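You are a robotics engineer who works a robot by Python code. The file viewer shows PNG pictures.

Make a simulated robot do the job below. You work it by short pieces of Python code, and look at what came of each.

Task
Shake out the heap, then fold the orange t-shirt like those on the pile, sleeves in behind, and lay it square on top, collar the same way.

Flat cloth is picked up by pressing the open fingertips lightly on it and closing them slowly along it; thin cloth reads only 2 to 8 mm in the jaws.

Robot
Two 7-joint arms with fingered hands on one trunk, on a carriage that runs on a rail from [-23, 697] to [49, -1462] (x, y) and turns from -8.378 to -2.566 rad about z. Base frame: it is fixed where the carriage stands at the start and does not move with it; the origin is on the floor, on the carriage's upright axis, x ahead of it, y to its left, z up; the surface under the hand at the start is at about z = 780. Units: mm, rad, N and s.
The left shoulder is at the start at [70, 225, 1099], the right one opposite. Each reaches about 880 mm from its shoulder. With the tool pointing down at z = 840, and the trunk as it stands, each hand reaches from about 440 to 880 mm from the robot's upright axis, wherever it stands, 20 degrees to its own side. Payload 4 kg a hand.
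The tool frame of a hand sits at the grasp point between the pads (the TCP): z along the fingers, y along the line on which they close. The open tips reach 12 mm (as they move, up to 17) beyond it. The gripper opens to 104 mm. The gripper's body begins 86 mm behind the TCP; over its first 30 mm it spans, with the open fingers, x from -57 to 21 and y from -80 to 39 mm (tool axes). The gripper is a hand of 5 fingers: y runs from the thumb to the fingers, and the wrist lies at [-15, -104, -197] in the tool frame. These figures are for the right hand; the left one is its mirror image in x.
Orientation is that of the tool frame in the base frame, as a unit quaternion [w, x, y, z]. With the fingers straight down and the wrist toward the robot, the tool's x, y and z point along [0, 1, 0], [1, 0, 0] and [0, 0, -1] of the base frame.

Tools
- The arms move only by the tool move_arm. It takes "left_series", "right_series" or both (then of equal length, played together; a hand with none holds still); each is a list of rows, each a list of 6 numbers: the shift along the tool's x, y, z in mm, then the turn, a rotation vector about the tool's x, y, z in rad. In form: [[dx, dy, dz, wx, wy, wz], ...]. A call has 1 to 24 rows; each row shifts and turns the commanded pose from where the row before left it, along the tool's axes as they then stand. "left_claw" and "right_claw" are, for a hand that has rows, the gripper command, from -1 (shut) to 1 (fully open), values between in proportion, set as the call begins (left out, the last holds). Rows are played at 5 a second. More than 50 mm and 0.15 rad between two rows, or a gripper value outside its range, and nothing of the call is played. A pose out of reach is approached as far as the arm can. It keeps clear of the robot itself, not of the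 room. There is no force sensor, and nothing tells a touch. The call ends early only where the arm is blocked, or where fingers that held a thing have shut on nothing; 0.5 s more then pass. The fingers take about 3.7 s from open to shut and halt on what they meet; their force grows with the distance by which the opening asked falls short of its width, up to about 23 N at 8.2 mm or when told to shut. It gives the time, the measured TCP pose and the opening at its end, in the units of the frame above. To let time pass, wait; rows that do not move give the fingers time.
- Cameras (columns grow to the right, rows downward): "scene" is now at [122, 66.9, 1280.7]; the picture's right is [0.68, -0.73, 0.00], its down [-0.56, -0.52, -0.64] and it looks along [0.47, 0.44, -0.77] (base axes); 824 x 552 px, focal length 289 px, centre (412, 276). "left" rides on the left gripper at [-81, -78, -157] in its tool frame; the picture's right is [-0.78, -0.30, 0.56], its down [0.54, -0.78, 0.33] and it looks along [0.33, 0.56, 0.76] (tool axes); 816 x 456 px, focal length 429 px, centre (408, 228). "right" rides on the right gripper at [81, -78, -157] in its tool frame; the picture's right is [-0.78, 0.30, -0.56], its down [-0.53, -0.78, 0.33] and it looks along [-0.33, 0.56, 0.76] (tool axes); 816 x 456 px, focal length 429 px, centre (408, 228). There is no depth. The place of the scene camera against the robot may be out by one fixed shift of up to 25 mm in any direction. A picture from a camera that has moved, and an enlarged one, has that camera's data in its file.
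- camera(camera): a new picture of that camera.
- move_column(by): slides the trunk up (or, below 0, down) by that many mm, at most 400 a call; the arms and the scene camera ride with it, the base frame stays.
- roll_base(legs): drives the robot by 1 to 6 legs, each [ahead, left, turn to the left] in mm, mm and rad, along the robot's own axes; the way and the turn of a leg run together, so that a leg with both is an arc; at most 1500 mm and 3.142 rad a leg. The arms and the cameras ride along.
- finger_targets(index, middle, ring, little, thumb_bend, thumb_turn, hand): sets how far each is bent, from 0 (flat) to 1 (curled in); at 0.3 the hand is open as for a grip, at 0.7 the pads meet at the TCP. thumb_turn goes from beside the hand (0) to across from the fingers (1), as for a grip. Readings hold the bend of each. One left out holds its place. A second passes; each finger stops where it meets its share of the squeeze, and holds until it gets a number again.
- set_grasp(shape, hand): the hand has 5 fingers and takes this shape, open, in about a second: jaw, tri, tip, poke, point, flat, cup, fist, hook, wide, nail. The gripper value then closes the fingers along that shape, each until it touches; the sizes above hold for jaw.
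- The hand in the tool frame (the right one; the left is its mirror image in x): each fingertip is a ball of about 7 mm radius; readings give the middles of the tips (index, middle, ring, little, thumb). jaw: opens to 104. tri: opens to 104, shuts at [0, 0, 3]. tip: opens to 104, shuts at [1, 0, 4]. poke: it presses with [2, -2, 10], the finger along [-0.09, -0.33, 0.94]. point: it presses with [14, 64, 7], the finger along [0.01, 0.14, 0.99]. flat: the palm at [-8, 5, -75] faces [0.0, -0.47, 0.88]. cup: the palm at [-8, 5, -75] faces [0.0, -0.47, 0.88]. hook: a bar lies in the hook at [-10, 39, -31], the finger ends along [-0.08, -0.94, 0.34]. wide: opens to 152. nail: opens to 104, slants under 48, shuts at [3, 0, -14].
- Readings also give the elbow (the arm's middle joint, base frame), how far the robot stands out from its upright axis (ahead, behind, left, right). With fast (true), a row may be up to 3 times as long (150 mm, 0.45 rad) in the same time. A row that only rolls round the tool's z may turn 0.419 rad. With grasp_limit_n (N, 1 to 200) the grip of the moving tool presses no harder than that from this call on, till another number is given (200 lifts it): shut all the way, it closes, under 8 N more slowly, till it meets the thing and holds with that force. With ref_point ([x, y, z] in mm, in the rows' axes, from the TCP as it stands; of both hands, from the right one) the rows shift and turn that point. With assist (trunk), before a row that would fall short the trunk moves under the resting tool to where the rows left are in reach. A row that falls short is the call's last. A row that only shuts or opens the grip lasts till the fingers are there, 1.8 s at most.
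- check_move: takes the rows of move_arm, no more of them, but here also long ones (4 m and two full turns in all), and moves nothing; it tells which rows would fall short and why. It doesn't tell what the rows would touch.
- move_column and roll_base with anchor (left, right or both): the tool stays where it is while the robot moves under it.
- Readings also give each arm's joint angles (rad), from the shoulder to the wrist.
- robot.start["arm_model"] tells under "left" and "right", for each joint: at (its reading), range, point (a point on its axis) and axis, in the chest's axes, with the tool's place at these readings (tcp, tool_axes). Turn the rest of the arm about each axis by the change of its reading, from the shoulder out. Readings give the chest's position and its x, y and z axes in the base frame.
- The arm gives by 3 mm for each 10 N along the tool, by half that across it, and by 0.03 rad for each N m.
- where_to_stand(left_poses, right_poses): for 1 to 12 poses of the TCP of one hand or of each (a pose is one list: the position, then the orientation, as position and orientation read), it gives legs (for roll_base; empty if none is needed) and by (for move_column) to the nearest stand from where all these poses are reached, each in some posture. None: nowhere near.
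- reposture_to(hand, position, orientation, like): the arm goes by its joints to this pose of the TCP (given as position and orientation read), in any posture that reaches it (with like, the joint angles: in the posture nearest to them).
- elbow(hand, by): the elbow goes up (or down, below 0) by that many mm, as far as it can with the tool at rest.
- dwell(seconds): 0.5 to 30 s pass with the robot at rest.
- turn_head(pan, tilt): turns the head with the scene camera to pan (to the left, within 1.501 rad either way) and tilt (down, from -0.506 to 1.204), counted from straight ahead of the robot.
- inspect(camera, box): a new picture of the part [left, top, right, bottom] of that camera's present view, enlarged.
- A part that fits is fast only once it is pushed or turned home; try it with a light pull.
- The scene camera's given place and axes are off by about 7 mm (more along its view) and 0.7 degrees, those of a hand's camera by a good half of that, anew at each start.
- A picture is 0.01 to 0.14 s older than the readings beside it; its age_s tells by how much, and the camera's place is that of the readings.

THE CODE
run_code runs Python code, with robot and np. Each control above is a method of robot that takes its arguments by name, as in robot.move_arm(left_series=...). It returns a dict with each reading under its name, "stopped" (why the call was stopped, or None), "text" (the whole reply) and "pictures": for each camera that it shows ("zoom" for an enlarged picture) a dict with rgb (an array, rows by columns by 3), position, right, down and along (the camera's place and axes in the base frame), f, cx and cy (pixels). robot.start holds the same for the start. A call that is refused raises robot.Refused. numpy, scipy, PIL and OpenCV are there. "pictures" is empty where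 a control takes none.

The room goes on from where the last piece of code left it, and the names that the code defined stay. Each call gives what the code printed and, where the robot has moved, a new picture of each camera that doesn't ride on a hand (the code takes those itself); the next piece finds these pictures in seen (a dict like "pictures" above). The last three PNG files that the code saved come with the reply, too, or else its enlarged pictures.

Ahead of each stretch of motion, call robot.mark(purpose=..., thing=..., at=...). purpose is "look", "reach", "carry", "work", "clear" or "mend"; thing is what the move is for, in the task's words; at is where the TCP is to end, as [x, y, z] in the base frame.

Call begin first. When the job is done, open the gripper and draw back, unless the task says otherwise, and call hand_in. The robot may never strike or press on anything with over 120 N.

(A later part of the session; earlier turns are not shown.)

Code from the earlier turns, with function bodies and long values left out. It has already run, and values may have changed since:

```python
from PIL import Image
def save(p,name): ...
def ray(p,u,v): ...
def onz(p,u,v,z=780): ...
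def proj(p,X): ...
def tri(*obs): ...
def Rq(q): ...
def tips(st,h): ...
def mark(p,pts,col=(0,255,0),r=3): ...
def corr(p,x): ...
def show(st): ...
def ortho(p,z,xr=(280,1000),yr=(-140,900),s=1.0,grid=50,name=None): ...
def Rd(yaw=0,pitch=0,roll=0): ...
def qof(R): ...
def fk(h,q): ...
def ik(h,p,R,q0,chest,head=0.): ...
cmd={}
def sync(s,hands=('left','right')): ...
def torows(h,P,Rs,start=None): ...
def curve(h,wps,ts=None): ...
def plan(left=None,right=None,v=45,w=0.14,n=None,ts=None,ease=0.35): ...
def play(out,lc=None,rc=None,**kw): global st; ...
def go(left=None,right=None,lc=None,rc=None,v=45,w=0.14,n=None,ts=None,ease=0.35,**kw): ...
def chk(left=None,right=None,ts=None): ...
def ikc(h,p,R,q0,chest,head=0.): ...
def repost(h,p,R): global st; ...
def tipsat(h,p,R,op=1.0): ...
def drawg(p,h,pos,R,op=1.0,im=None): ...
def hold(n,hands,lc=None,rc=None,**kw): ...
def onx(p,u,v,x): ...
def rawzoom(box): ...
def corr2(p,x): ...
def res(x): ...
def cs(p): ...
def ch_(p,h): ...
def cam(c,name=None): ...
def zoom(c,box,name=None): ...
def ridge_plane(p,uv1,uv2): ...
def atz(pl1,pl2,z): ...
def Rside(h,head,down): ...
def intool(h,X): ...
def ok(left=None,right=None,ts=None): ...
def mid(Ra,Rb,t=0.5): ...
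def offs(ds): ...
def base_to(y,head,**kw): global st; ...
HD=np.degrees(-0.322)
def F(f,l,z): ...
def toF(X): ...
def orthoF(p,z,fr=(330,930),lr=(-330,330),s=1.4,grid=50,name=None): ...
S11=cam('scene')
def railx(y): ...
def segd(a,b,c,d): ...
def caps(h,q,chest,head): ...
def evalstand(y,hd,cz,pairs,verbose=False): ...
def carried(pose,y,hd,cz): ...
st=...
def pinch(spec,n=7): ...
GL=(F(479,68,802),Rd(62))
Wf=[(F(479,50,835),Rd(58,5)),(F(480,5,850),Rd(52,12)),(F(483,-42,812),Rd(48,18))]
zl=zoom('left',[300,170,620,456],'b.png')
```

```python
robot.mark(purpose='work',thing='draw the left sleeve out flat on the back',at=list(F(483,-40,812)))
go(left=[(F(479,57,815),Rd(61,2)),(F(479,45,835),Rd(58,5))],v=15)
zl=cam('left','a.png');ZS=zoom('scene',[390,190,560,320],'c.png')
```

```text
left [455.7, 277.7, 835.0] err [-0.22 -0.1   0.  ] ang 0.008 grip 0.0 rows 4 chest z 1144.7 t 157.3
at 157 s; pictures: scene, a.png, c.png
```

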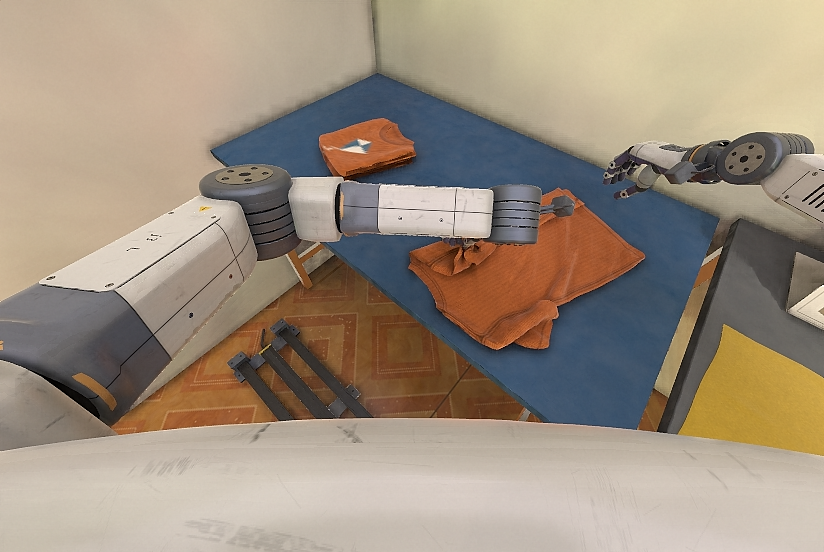

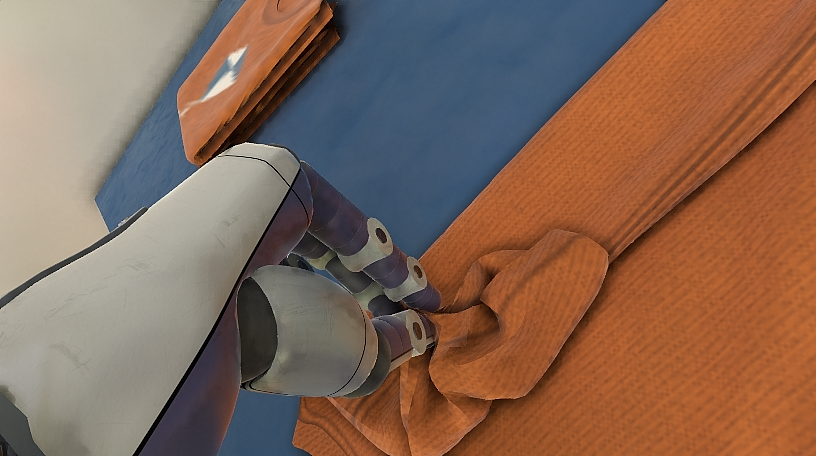

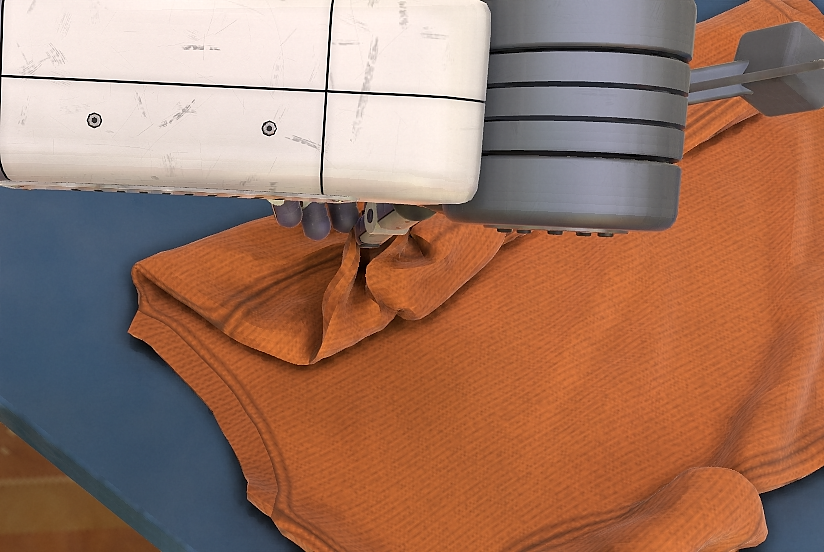

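```python
go(left=[(F(482,0,845),Rd(52,10)),(F(487,-42,812),Rd(48,16))],v=20)
zl=cam('left','a.png');ZS=zoom('scene',[390,150,660,365],'c.png')
```

```text
left [436.3, 192.1, 812.8] err [ 0.32 -0.64  0.8 ] ang 0.007 grip 0.0 rows 6 chest z 1146.3 t 158.9
at 159 s; pictures: scene, a.png, c.png
```

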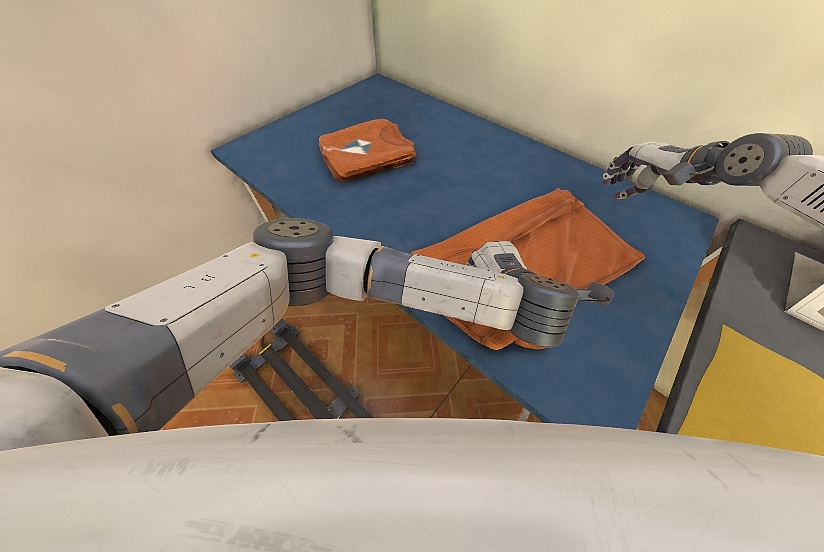

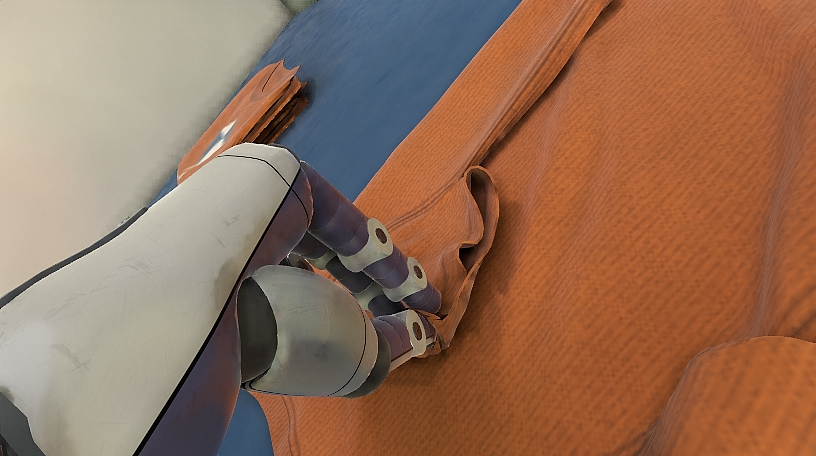

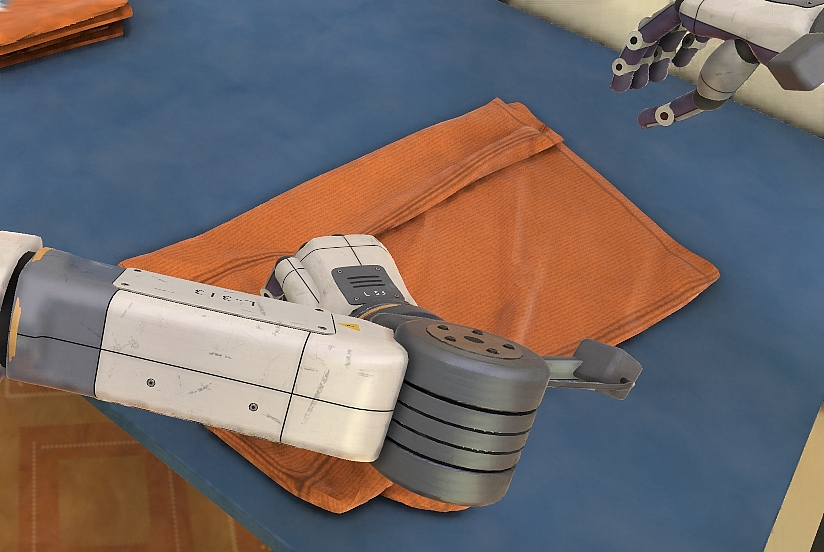

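```python
robot.mark(purpose='clear',thing='the left sleeve',at=list(F(490,-70,870)))
go(left=[(cmd['left'][0]+[0,0,3],None)],n=4,lc=-0.55);hold(1,['left'],lc=-0.55)
RF=[{'left':(F(490,-192,793),Rd(38)),'right':(F(820,-142,793),Rd(62,0))},{'left':(F(490,-235,805),Rd(38))},{'left':(F(492,62,815),Rd(45,-12)),'right':(F(820,-25,810),Rd(62,-12))}]
for y in (8,-60,-110): print(y,evalstand(y,43.3,1145,RF))
```

```text
left [436.4, 192.7, 815.1] err [ 0.42 -0.04  0.1 ] ang 0.006 grip 24.0 rows 4 chest z 1144.6 t 160.8
left [436.6, 192.8, 815.1] err [0.62 0.06 0.1 ] ang 0.006 grip 24.0 rows 1 chest z 1144.7 t 161.1
8 (16, 87, np.float64(0.03))
-60 (0, 134, np.float64(0.1))
-110 (0, 137, np.float64(0.22))
at 161 s; pictures: scene
```

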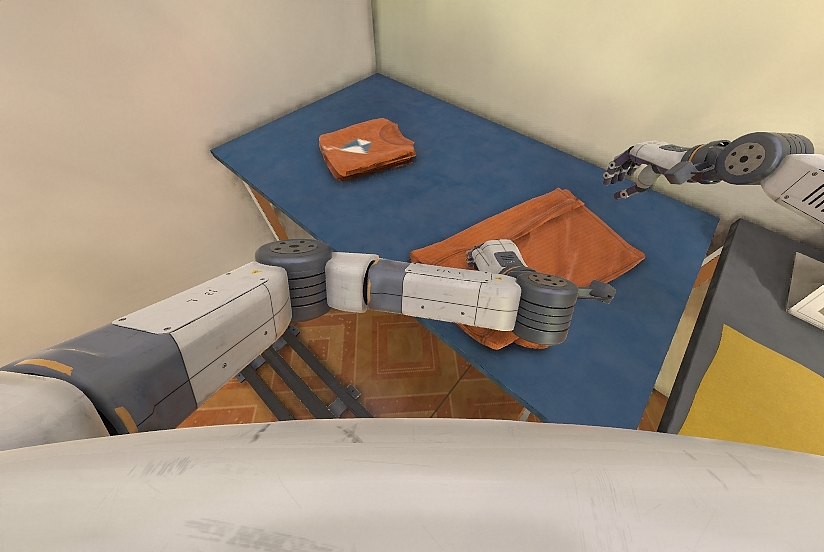

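```python
PL=(F(485,-190,880),Rd(38));PR=(F(815,-140,875),Rd(62,0))
a=carried(PL,-100,43.3,1144.7);b=carried(PR,-100,43.3,1144.7)
Wl=[(cmd['left'][0]+[-3,-12,30],mid(cmd['left'][1],a[1],0.3)),a];Wr=[b]
Wr=[((cmd['right'][0]*0.6+b[0]*0.4),mid(cmd['right'][1],b[1],0.4)),b]
if ok(left=Wl,right=Wr,ts=[.4,1]):
    robot.mark(purpose='reach',thing='the right sleeve and hem corner of the orange t-shirt',at=list(PL[0]))
    go(left=Wl,right=Wr,ts=[.4,1],lc=-0.35,rc=-0.35,v=30)
    base_to(-100,43.3)
    zl=cam('left','a.png');zr=cam('right','b.png');ZS=zoom('scene',[330,130,630,370],'c.png')
```

```text
left [382.9, 161.6, 881.1] err [-0.12  0.02  1.1 ] ang 0.002 grip 33.3 rows 5 chest z 1145.5 t 162.6
right [712.1, 104.9, 875.4] err [0.2  0.23 0.4 ] ang 0.004 grip 34.2 rows 5 chest z 1145.5 t 162.6
[-71.10672839119124, -81.52856543786795, -0.0002724338864553699] None [5.4, -99.8, 0.758] [2.9, -99.0, 1145.7] 164.4
at 164 s; pictures: scene, a.png, b.png, c.png
```

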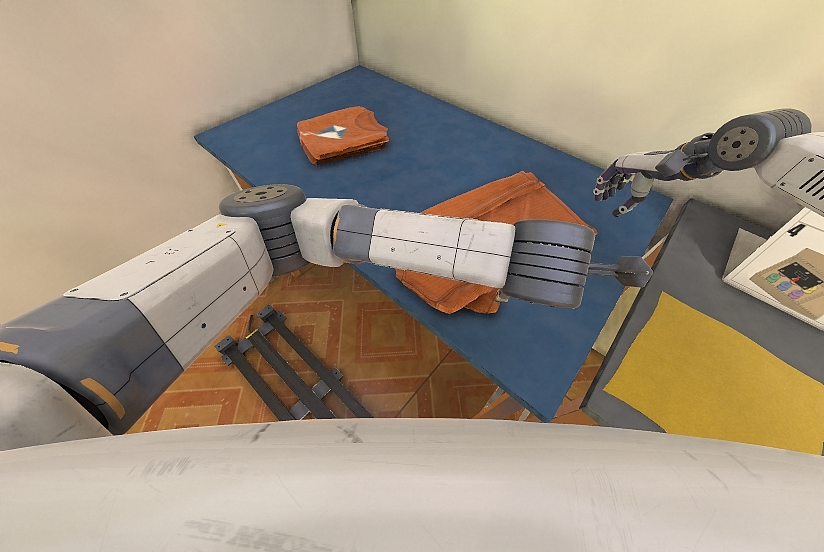

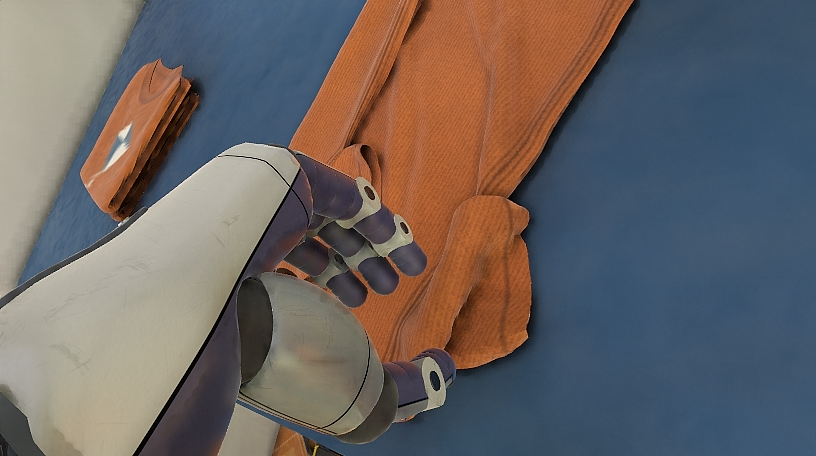

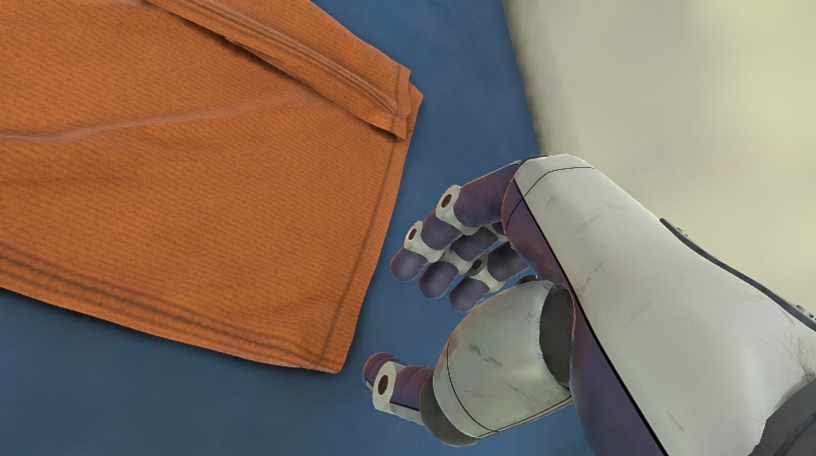

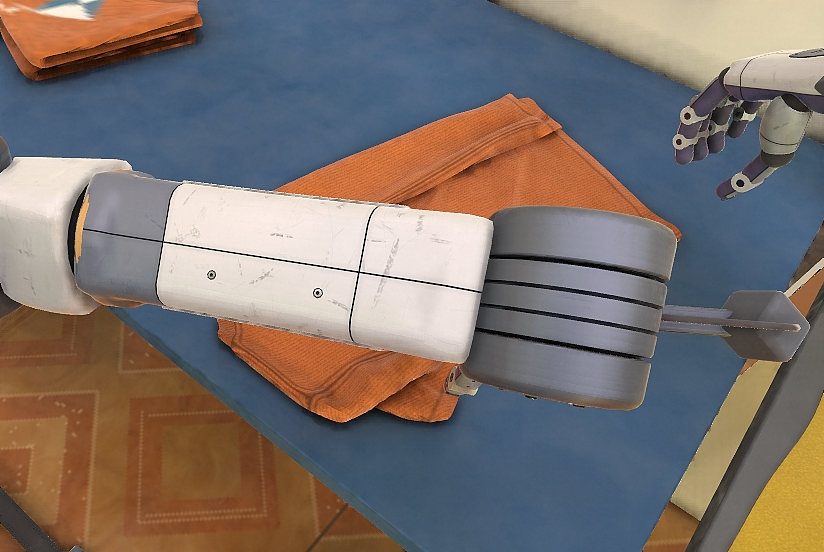

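```python
b=orthoF(zr,787,fr=(380,880),lr=(-240,130),s=1.6);c=orthoF(zl,789,fr=(380,880),lr=(-240,130),s=1.6)
Image.fromarray(np.hstack([b,c])).save('a.png')
X,e=tri((zl,528,337),(ZS,450,419));print(toF(X),e)
X,e=tri((zr,340,372),(ZS,681,238));print(toF(X),e)
```

```text
[ 494.07 -206.28  790.82] [0.3, 0.3]
[ 829.07 -152.2   787.28] [0.0, 0.0]
at 164 s; pictures: a.png
```

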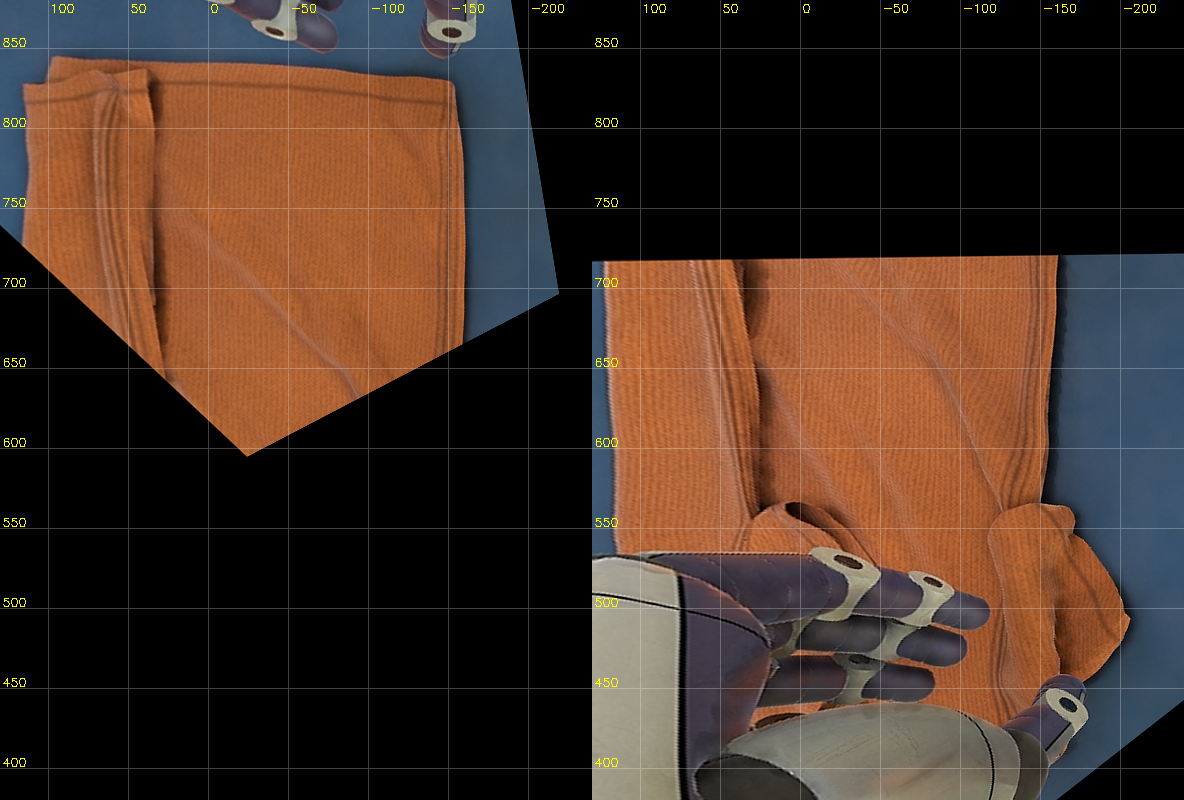

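```python
GL=(F(490,-197,792.5),Rd(38));GR=(F(806,-147,792.5),Rd(62,0))
Wl=[(F(490,-222,806),Rd(38)),(F(490,-195,865),Rd(38)),(F(490,-120,912),Rd(40,-3)),(F(490,-30,898),Rd(43,-8)),(F(490,42,820),Rd(45,-12))]
Wr=[(F(808,-143,800),Rd(62)),(F(810,-133,817),Rd(62)),(F(813,-105,836),Rd(62,-3)),(F(816,-62,838),Rd(62,-8)),(F(818,-26,812),Rd(62,-12))]
if ok(left=[GL]+Wl,right=[GR]+Wr):
    go(left=[(GL[0]+[0,0,30],GL[1]),GL],right=[(GR[0]+[0,0,30],GR[1]),GR],lc=-0.44,rc=-0.44,v=22,ease=0.6)
    zl=zoom('left',[300,170,620,456],'a.png');zr=zoom('right',[230,170,550,456],'b.png')
```

```text
left [390.0, 44.0, 794.0] err [ 0.23 -0.76  1.5 ] ang 0.004 grip 29.1 rows 7 chest z 1146.1 t 166.3
right [705.2, -8.0, 793.6] err [-0.15 -0.18  1.1 ] ang 0.002 grip 28.1 rows 7 chest z 1146.1 t 166.3
at 166 s; pictures: scene, a.png, b.png
```

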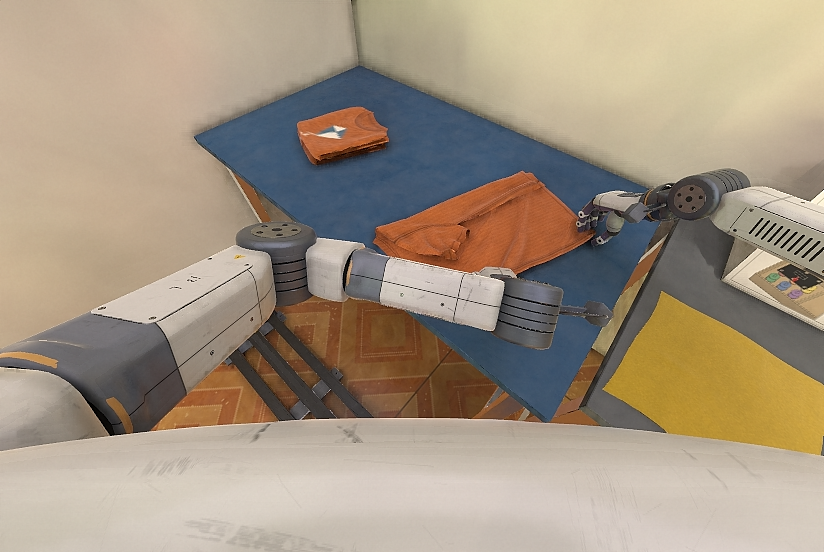

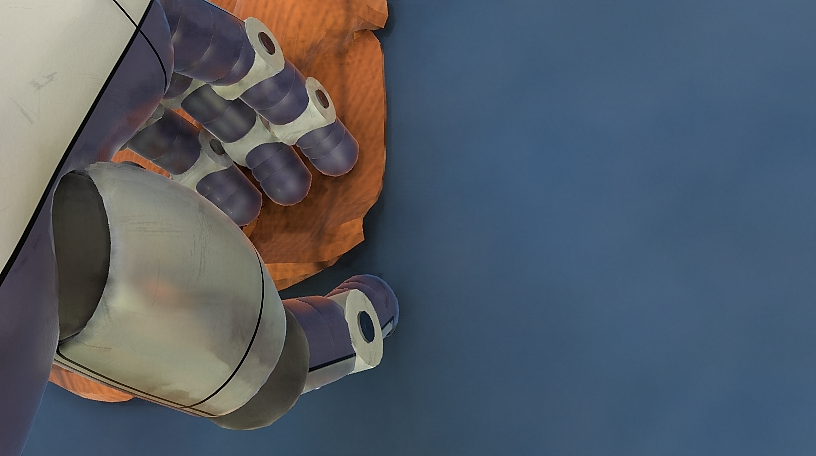

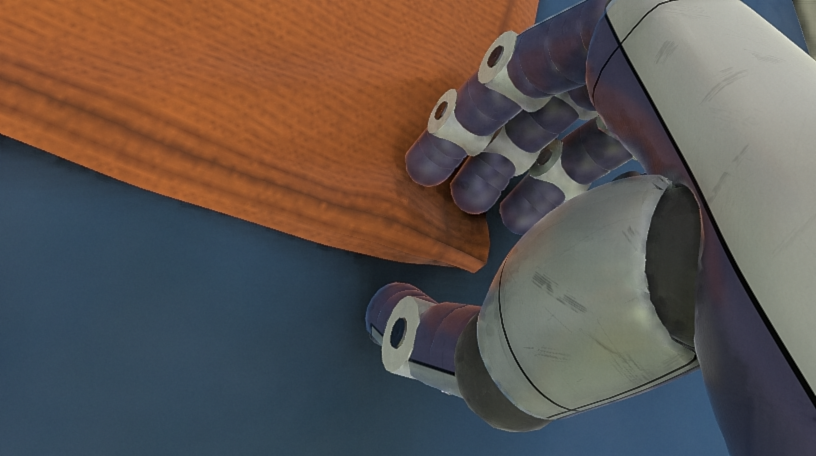

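```python
robot.mark(purpose='work',thing='fold the right side and sleeve of the orange t-shirt onto its back',at=list(Wl[-1][0]))
pinch({'left':(3,0),'right':(6,0)},n=6)
zl=zoom('left',[300,170,620,456],'a.png');zr=zoom('right',[230,170,550,456],'b.png')
```

```text
left [392.9, 46.7, 794.8] err [0.76 0.1  2.3 ] ang 0.004 grip 0.0 rows 6 chest z 1146.1 t 168.0
right [707.6, -3.2, 794.1] err [-0.57 -0.68  1.6 ] ang 0.003 grip 0.0 rows 6 chest z 1146.1 t 168.0
left [391.6, 45.7, 794.0] err [-0.54 -0.9   1.5 ] ang 0.005 grip 0.0 rows 1 chest z 1146.0 t 168.8
right [707.5, -3.7, 793.8] err [-0.67 -1.18  1.3 ] ang 0.003 grip 0.0 rows 1 chest z 1146.0 t 168.8
[[-5.7, 1.4, 3.8], [10.8, 4.3, 3.3], [26.7, -0.3, 1.5], [43.0, 1.2, -12.0], [1.9, -5.7, 3.2]]
[[6.5, 3.7, 4.6], [-9.9, 3.9, 4.0], [-28.3, -0.4, -0.2], [-41.9, 0.5, -13.4], [0.0, -6.1, 3.1]]
at 169 s; pictures: scene, a.png, b.png
```

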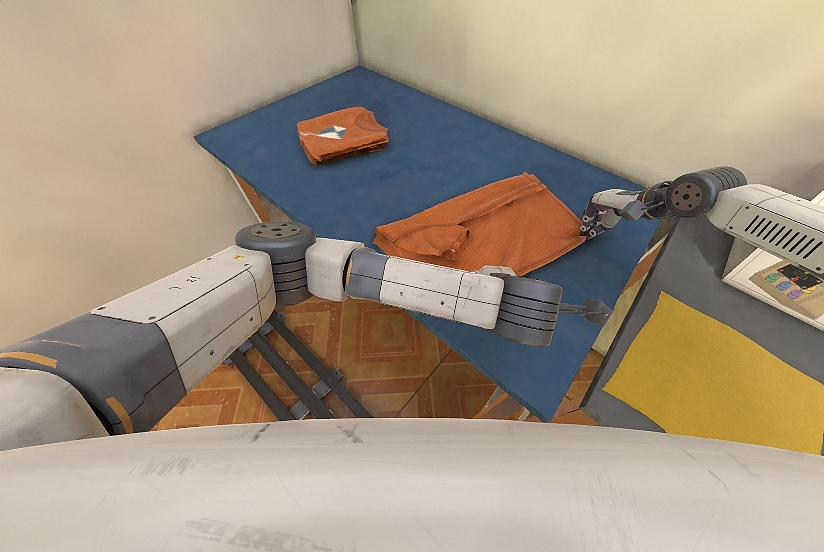

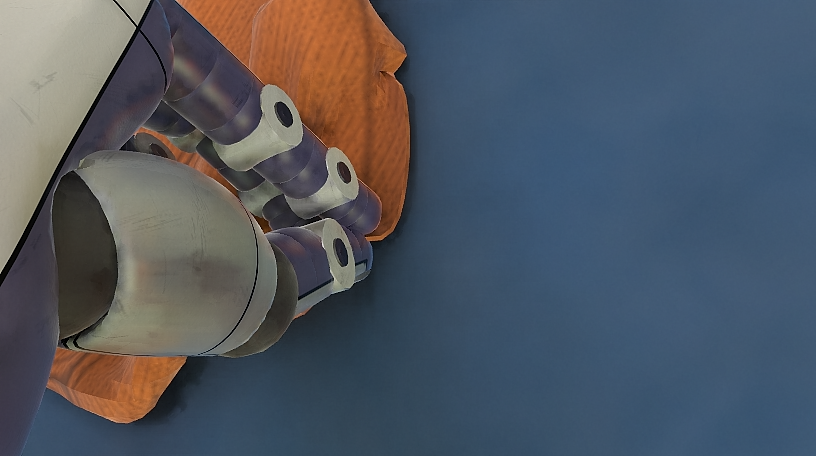

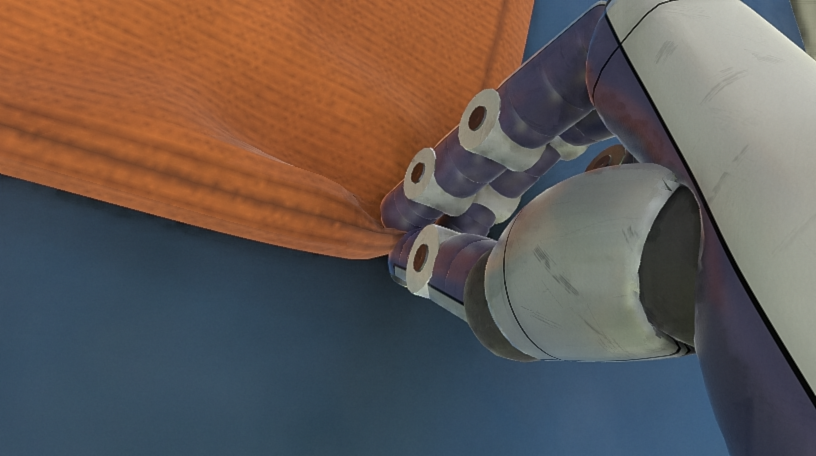

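```python
go(left=Wl[:3],right=Wr[:3],ts=[.22,.6,1],v=28)
zl=cam('left','a.png');zr=cam('right','b.png');ZS=zoom('scene',[330,130,630,370],'c.png')
```

```text
left [414.2, 117.6, 912.2] err [ 0.06 -0.2   0.2 ] ang 0.004 grip 0.0 rows 10 chest z 1145.6 t 171.5
right [725.1, 28.8, 836.1] err [-0.19 -1.01  0.1 ] ang 0.007 grip 0.0 rows 10 chest z 1145.6 t 171.5
at 172 s; pictures: scene, a.png, b.png, c.png
```

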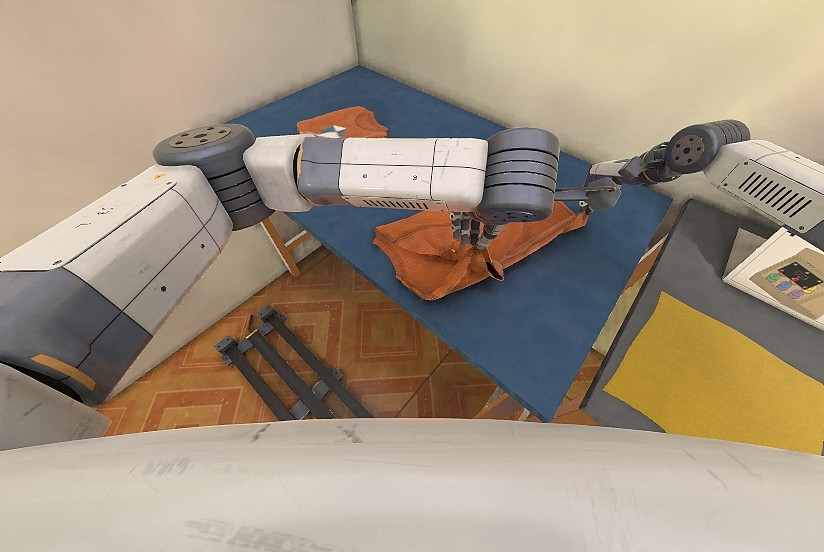

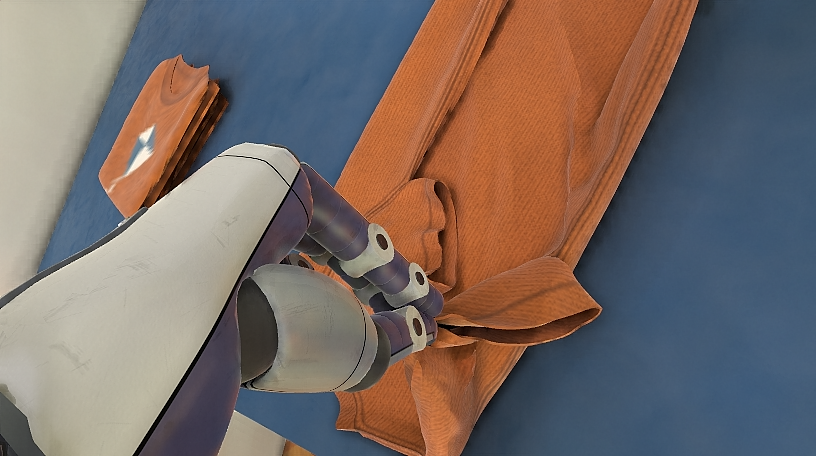

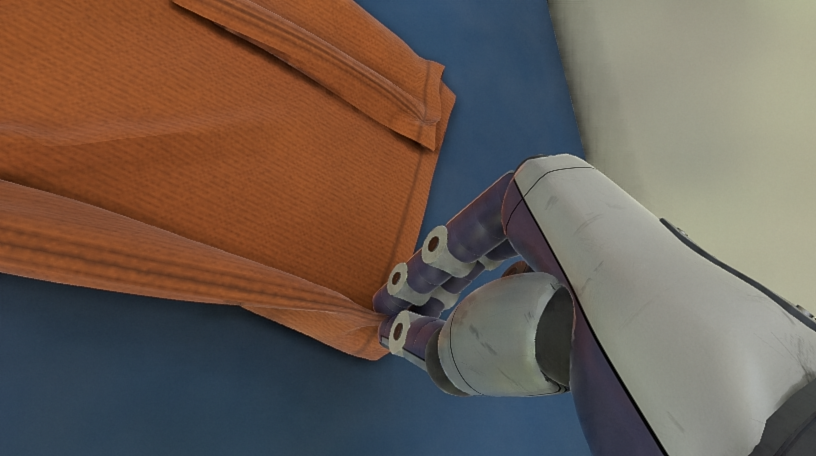

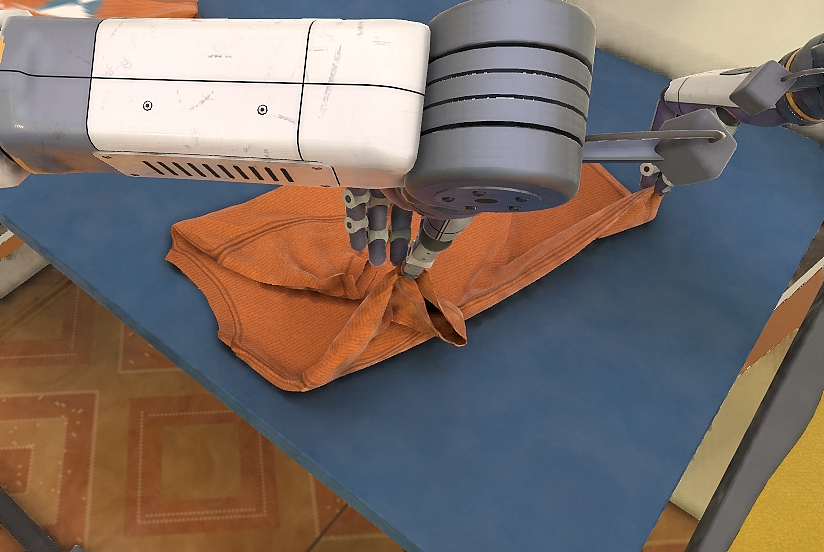

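```python
go(left=Wl[3:],right=Wr[3:],ts=[.5,1],v=26)
zl=cam('left','a.png');zr=cam('right','b.png');ZS=zoom('scene',[330,130,630,370],'c.png')
```

```text
left [465.3, 271.4, 820.1] err [-0.11 -0.07  0.1 ] ang 0.007 grip 0.0 rows 10 chest z 1145.6 t 174.8
right [754.4, 102.5, 812.3] err [-0.63 -0.67  0.3 ] ang 0.006 grip 0.0 rows 10 chest z 1145.6 t 174.8
at 175 s; pictures: scene, a.png, b.png, c.png
```

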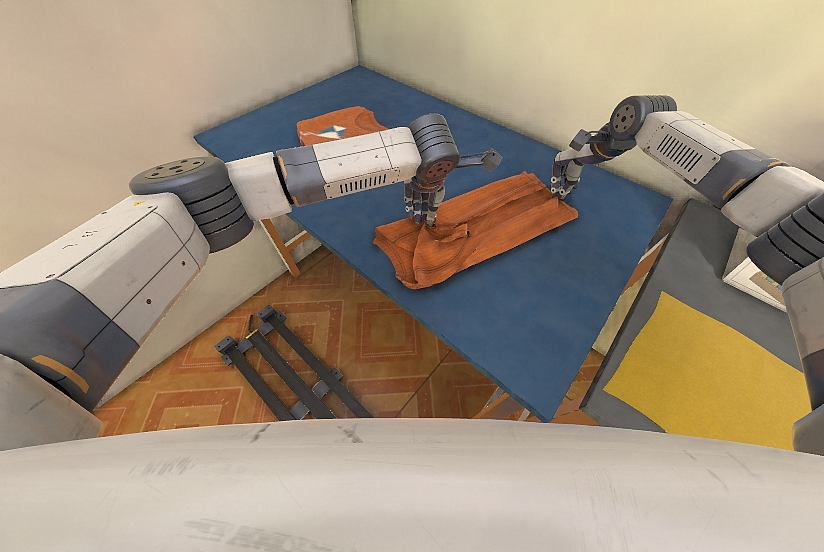

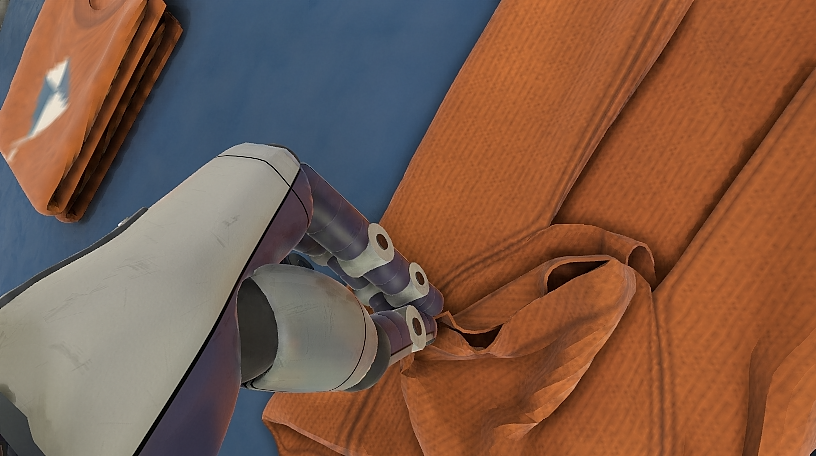

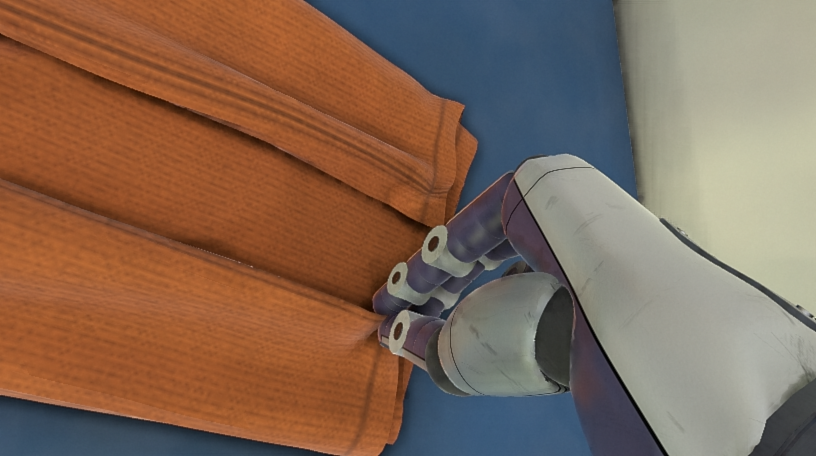

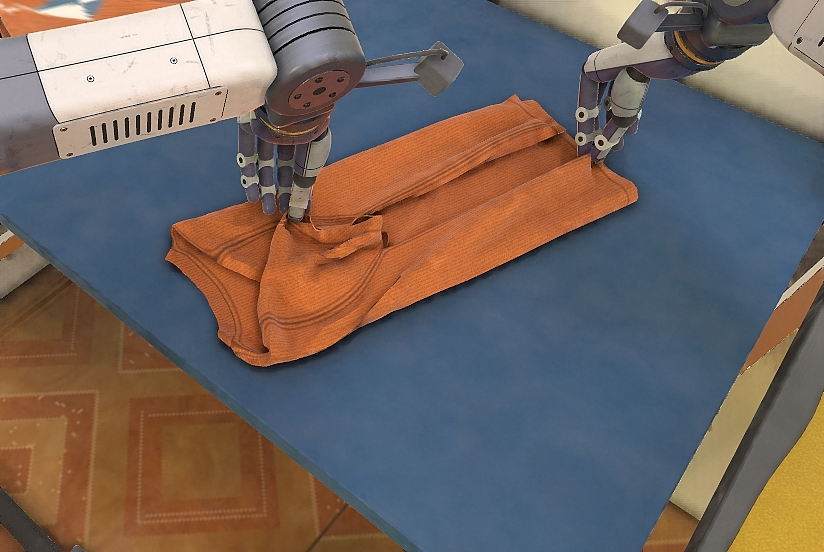

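```python
ZS=zoom('scene',[365,160,590,300])
orthoF(ZS,790,fr=(340,860),lr=(-150,170),s=1.8,grid=25,name='a.png')
```

```text
at 175 s; pictures: a.png
```

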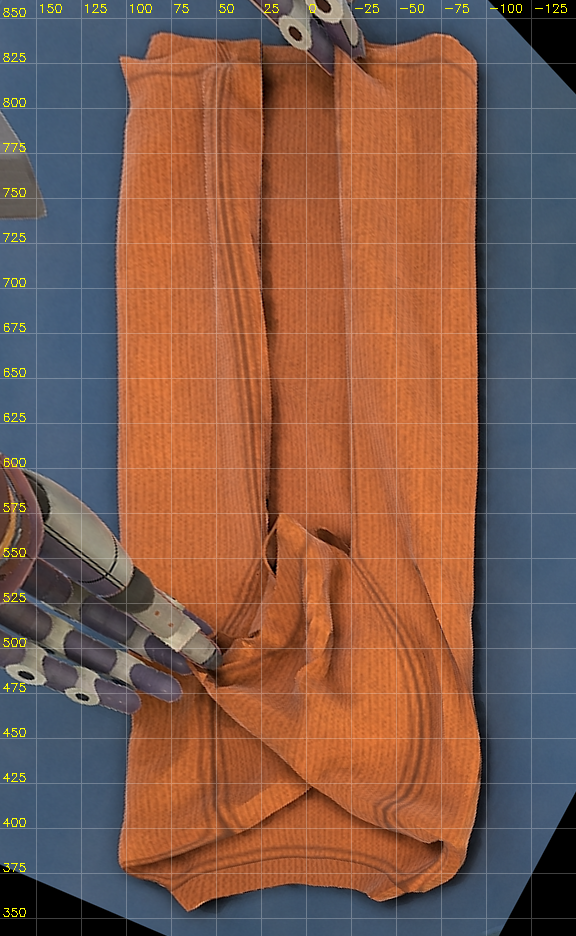

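```python
go(left=[(F(488,57,812),Rd(45,-12))],right=[(F(819,-20,806),Rd(62,-12))],n=3)
robot.mark(purpose='clear',thing='the folded right side of the orange t-shirt',at=list(F(490,70,890)))
go(left=[(cmd['left'][0]+[0,0,2],None)],right=[(cmd['right'][0]+[0,0,2],None)],n=4,lc=-0.6,rc=-0.6)
hold(1,['left','right'],lc=-0.6,rc=-0.6)
go(left=[(F(488,66,845),Rd(45,-8)),(F(480,95,900),Rd(40,0))],right=[(F(820,-14,840),Rd(62,-8)),(F(800,-30,900),Rd(55,0))],v=28)
zl=cam('left','b.png');ZS=zoom('scene',[365,160,590,300],'c.png')
orthoF(ZS,790,fr=(340,860),lr=(-150,170),s=1.8,grid=25,name='a.png')
```

```text
left [468.1, 286.9, 812.2] err [-0.16  0.56  0.2 ] ang 0.007 grip 0.0 rows 3 chest z 1145.6 t 175.9
right [758.2, 108.1, 805.7] err [ 0.32 -0.44 -0.3 ] ang 0.006 grip 0.0 rows 3 chest z 1145.6 t 175.9
left [468.2, 286.8, 814.3] err [-0.06  0.46  0.3 ] ang 0.007 grip 20.6 rows 4 chest z 1145.6 t 178.2
right [758.3, 108.3, 807.7] err [ 0.42 -0.24 -0.3 ] ang 0.006 grip 21.8 rows 4 chest z 1145.6 t 178.2
left [468.2, 285.5, 814.3] err [-0.06 -0.84  0.3 ] ang 0.007 grip 20.6 rows 1 chest z 1145.6 t 178.6
right [758.3, 108.2, 807.7] err [ 0.42 -0.34 -0.3 ] ang 0.004 grip 21.8 rows 1 chest z 1145.6 t 178.6
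left [472.5, 325.0, 900.5] err [-0.19  0.09  0.5 ] ang 0.003 grip 20.6 rows 5 chest z 1145.3 t 180.1
right [737.5, 104.6, 900.2] err [ 0.81 -0.47  0.2 ] ang 0.007 grip 21.8 rows 5 chest z 1145.3 t 180.1
at 180 s; pictures: scene, b.png, c.png, a.png
```

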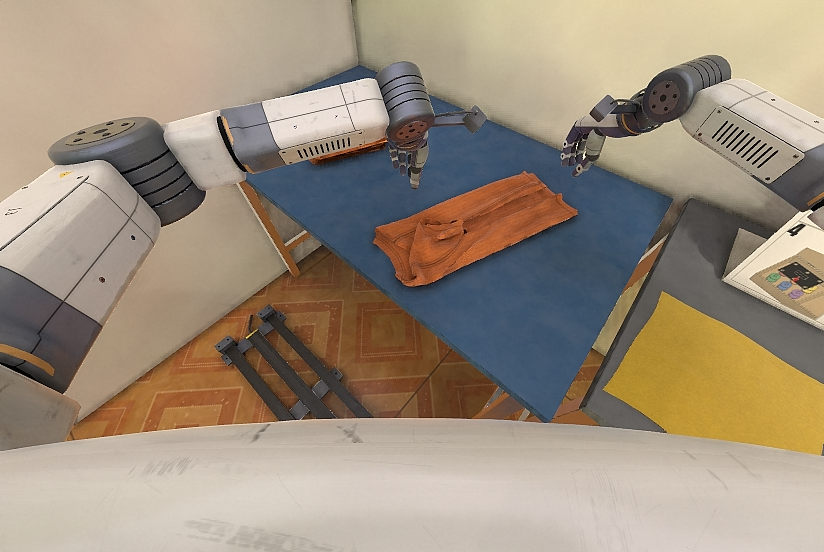

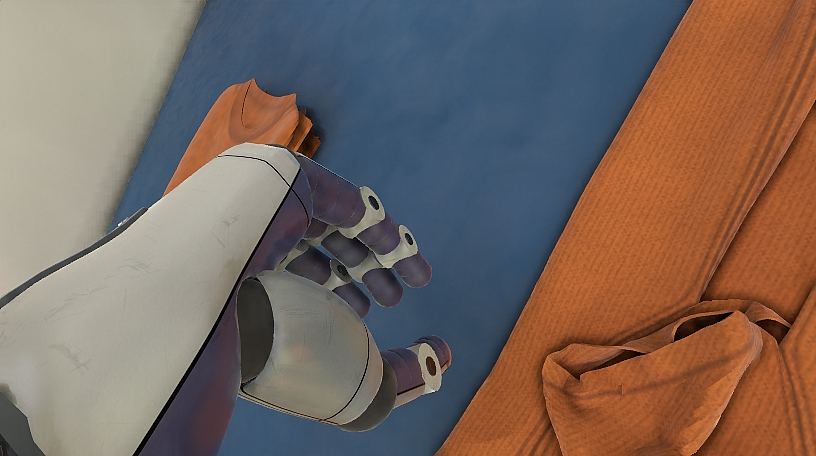

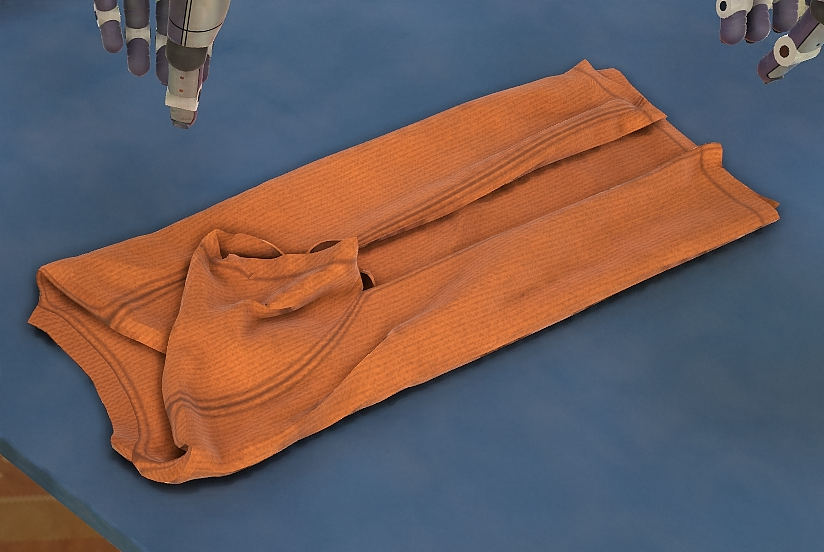

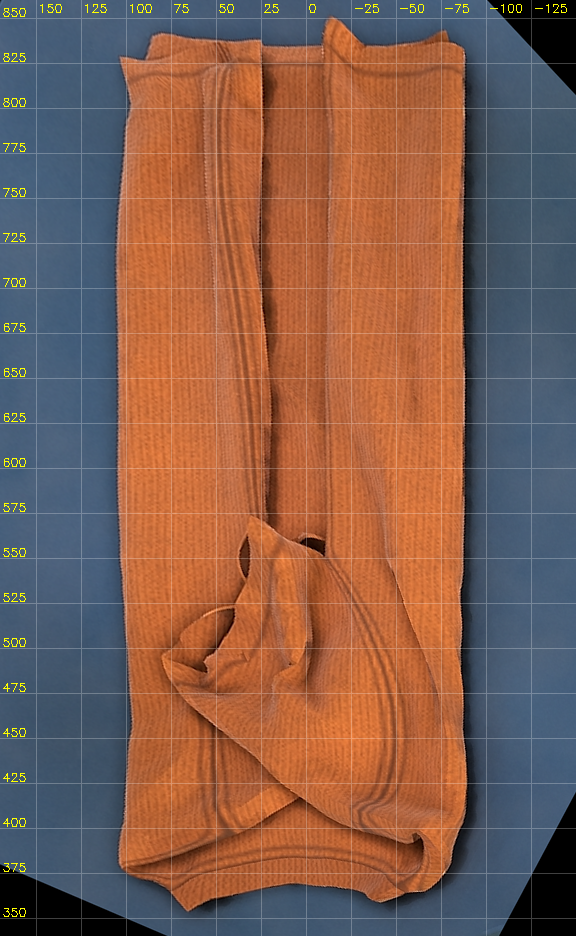

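```python
YW=22;RO=10
HS=[{'left':(F(824,78,794),Rd(HD-YW,0,-RO)),'right':(F(824,-60,794),Rd(HD+YW,0,RO))}]
HE=[{'left':(F(388,80,815),Rd(HD-YW,28,-RO)),'right':(F(388,-62,815),Rd(HD+YW,28,RO))},{'left':(F(382,82,794),Rd(HD-YW,0,-RO)),'right':(F(382,-64,794),Rd(HD+YW,0,RO))}]
for y in (180,240,300,360):
    for hd in (-8,-14,-20):
        print(y,hd,evalstand(y,hd,1145,HS),evalstand(y,hd,1100,HS),evalstand(y,hd,1260,HE))
```

```text
180 -8 (11, 39, np.float64(0.1)) (4, 41, np.float64(0.12)) (0, 51, np.float64(0.42))
180 -14 (2, 44, np.float64(0.14)) (0, 43, np.float64(0.25)) (0, 51, np.float64(0.03))
180 -20 (21, 55, np.float64(0.03)) (13, 50, np.float64(0.03)) (0, 51, np.float64(0.23))
240 -8 (20, 39, np.float64(0.09)) (13, 40, np.float64(0.1)) (0, 51, np.float64(0.41))
240 -14 (3, 42, np.float64(0.12)) (0, 43, np.float64(0.34)) (0, 51, np.float64(0.36))
240 -20 (19, 51, np.float64(0.09)) (12, 48, np.float64(0.1)) (0, 51, np.float64(0.32))
300 -8 (33, 44, np.float64(0.09)) (26, 43, np.float64(0.09)) (0, 51, np.float64(0.36))
300 -14 (15, 41, np.float64(0.1)) (8, 42, np.float64(0.1)) (0, 51, np.float64(0.37))
300 -20 (22, 50, np.float64(0.09)) (15, 47, np.float64(0.1)) (0, 51, np.float64(0.32))
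360 -8 (50, 56, np.float64(0.09)) (43, 53, np.float64(0.09)) (0, 51, np.float64(0.33))
360 -14 (32, 43, np.float64(0.09)) (24, 44, np.float64(0.09)) (0, 51, np.float64(0.39))
360 -20 (29, 44, np.float64(0.09)) (21, 45, np.float64(0.09)) (0, 51, np.float64(0.37))
at 180 s; pictures: none, as the robot has not moved
```

```python
YW=16;RO=12
HS=[{'left':(F(824,78,794),Rd(HD-YW,0,-RO)),'right':(F(824,-60,794),Rd(HD+YW,0,RO))}]
HE=[{'left':(F(388,80,815),Rd(HD-YW,28,-RO)),'right':(F(388,-62,815),Rd(HD+YW,28,RO))},{'left':(F(382,82,794),Rd(HD-YW,0,-RO)),'right':(F(382,-64,794),Rd(HD+YW,0,RO))}]
for y in (230,280):
    for cz in (1145,1110):
        print(y,cz,evalstand(y,-14,cz,HS),evalstand(y,-14,cz,HE))
evalstand(250,-14,1145,HE,True)
Sx=cam('scene')
print('table left corners',onz(Sx,194,135,781),onz(Sx,359,66,781),onz(S11,63,229,781),onz(S11,0,398,781))
```

```text
230 1145 (0, 35, np.float64(0.29)) (0, 44, np.float64(0.06))
230 1110 (0, 35, np.float64(0.35)) (11, 49, np.float64(0.03))
280 1145 (6, 34, np.float64(0.11)) (0, 43, np.float64(0.05))
280 1110 (1, 35, np.float64(0.17)) (16, 46, np.float64(0.03))
left [-0.09  1.39 -0.87  2.45 -0.74 -0.56  1.84] 0 elbow [ 200.  772. 1069.]
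right [-0.09  0.34 -1.07  2.34 -0.68 -1.12  0.97] 0 elbow [-36. -76. 819.]
left [ 0.22  1.26 -0.83  2.45  0.55 -0.87  0.95] 0 elbow [ 229.  752. 1033.]
right [ 0.27  0.3  -1.08  2.31 -0.04 -1.63  1.03] 0 elbow [ 81. -89. 829.]
table left corners [ 259.07 1064.67  781.  ] [ 936.47 1067.53  781.  ] [ 958.63 1095.73  781.  ] [ 478.   1077.01  781.  ]
at 180 s; pictures: none, as the robot has not moved
```

```python
RhL=Rd(HD-YW,0,-RO);RhR=Rd(HD+YW,0,RO)
PL=(F(812,80,880),RhL);PR=(F(812,-62,880),RhR)
a=carried(PL,230,-14,1145.3);b=carried(PR,230,-14,1145.3);print(a[0],b[0])
if ok(left=[a],right=[b]):
    robot.mark(purpose='reach',thing='the hem of the orange t-shirt',at=list(PL[0]))
    go(left=[a],right=[b],lc=-0.3,rc=-0.3)
    base_to(230,-14)
    zl=cam('left','a.png');zr=cam('right','b.png');ZS=zoom('scene',[300,110,520,330],'c.png');show(st)
```

```text
[449.19 553.5  880.  ] [538.52 443.11 880.  ]
left [448.6, 553.3, 880.5] err [-0.59 -0.2   0.5 ] ang 0.003 grip 34.9 rows 12 chest z 1146.1 t 183.1
right [539.0, 442.9, 880.9] err [ 0.48 -0.21  0.9 ] ang 0.002 grip 36.4 rows 12 chest z 1146.1 t 183.1
[74.49856272060471, 336.3384411843626, -1.002346095279206] None [-6.1, 227.1, -0.236] [-7.4, 227.5, 1146.1] 186.1
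time 186.1
stopped None
left_position [782.8, 205.7, 880.5]
left_orientation [0.049, 0.879, 0.465, -0.091]
left_grip_width 34.9
right_position [738.6, 70.5, 880.9]
right_orientation [-0.071, 0.717, 0.689, 0.075]
right_grip_width 36.4
left_joint angles [1.312, 0.386, -1.175, 0.747, 1.431, -0.953, -0.052]
right_joint angles [1.34, 0.061, -1.279, 0.74, 1.077, -0.918, 0.557]
left_elbow [445.0, 462.0, 1071.0]
right_elbow [330.0, -89.0, 1074.0]
robot x, y, heading [-6.1, 227.1, -0.236]
chest position [-7.4, 227.5, 1146.1]
at 186 s; pictures: scene, a.png, b.png, c.png
```

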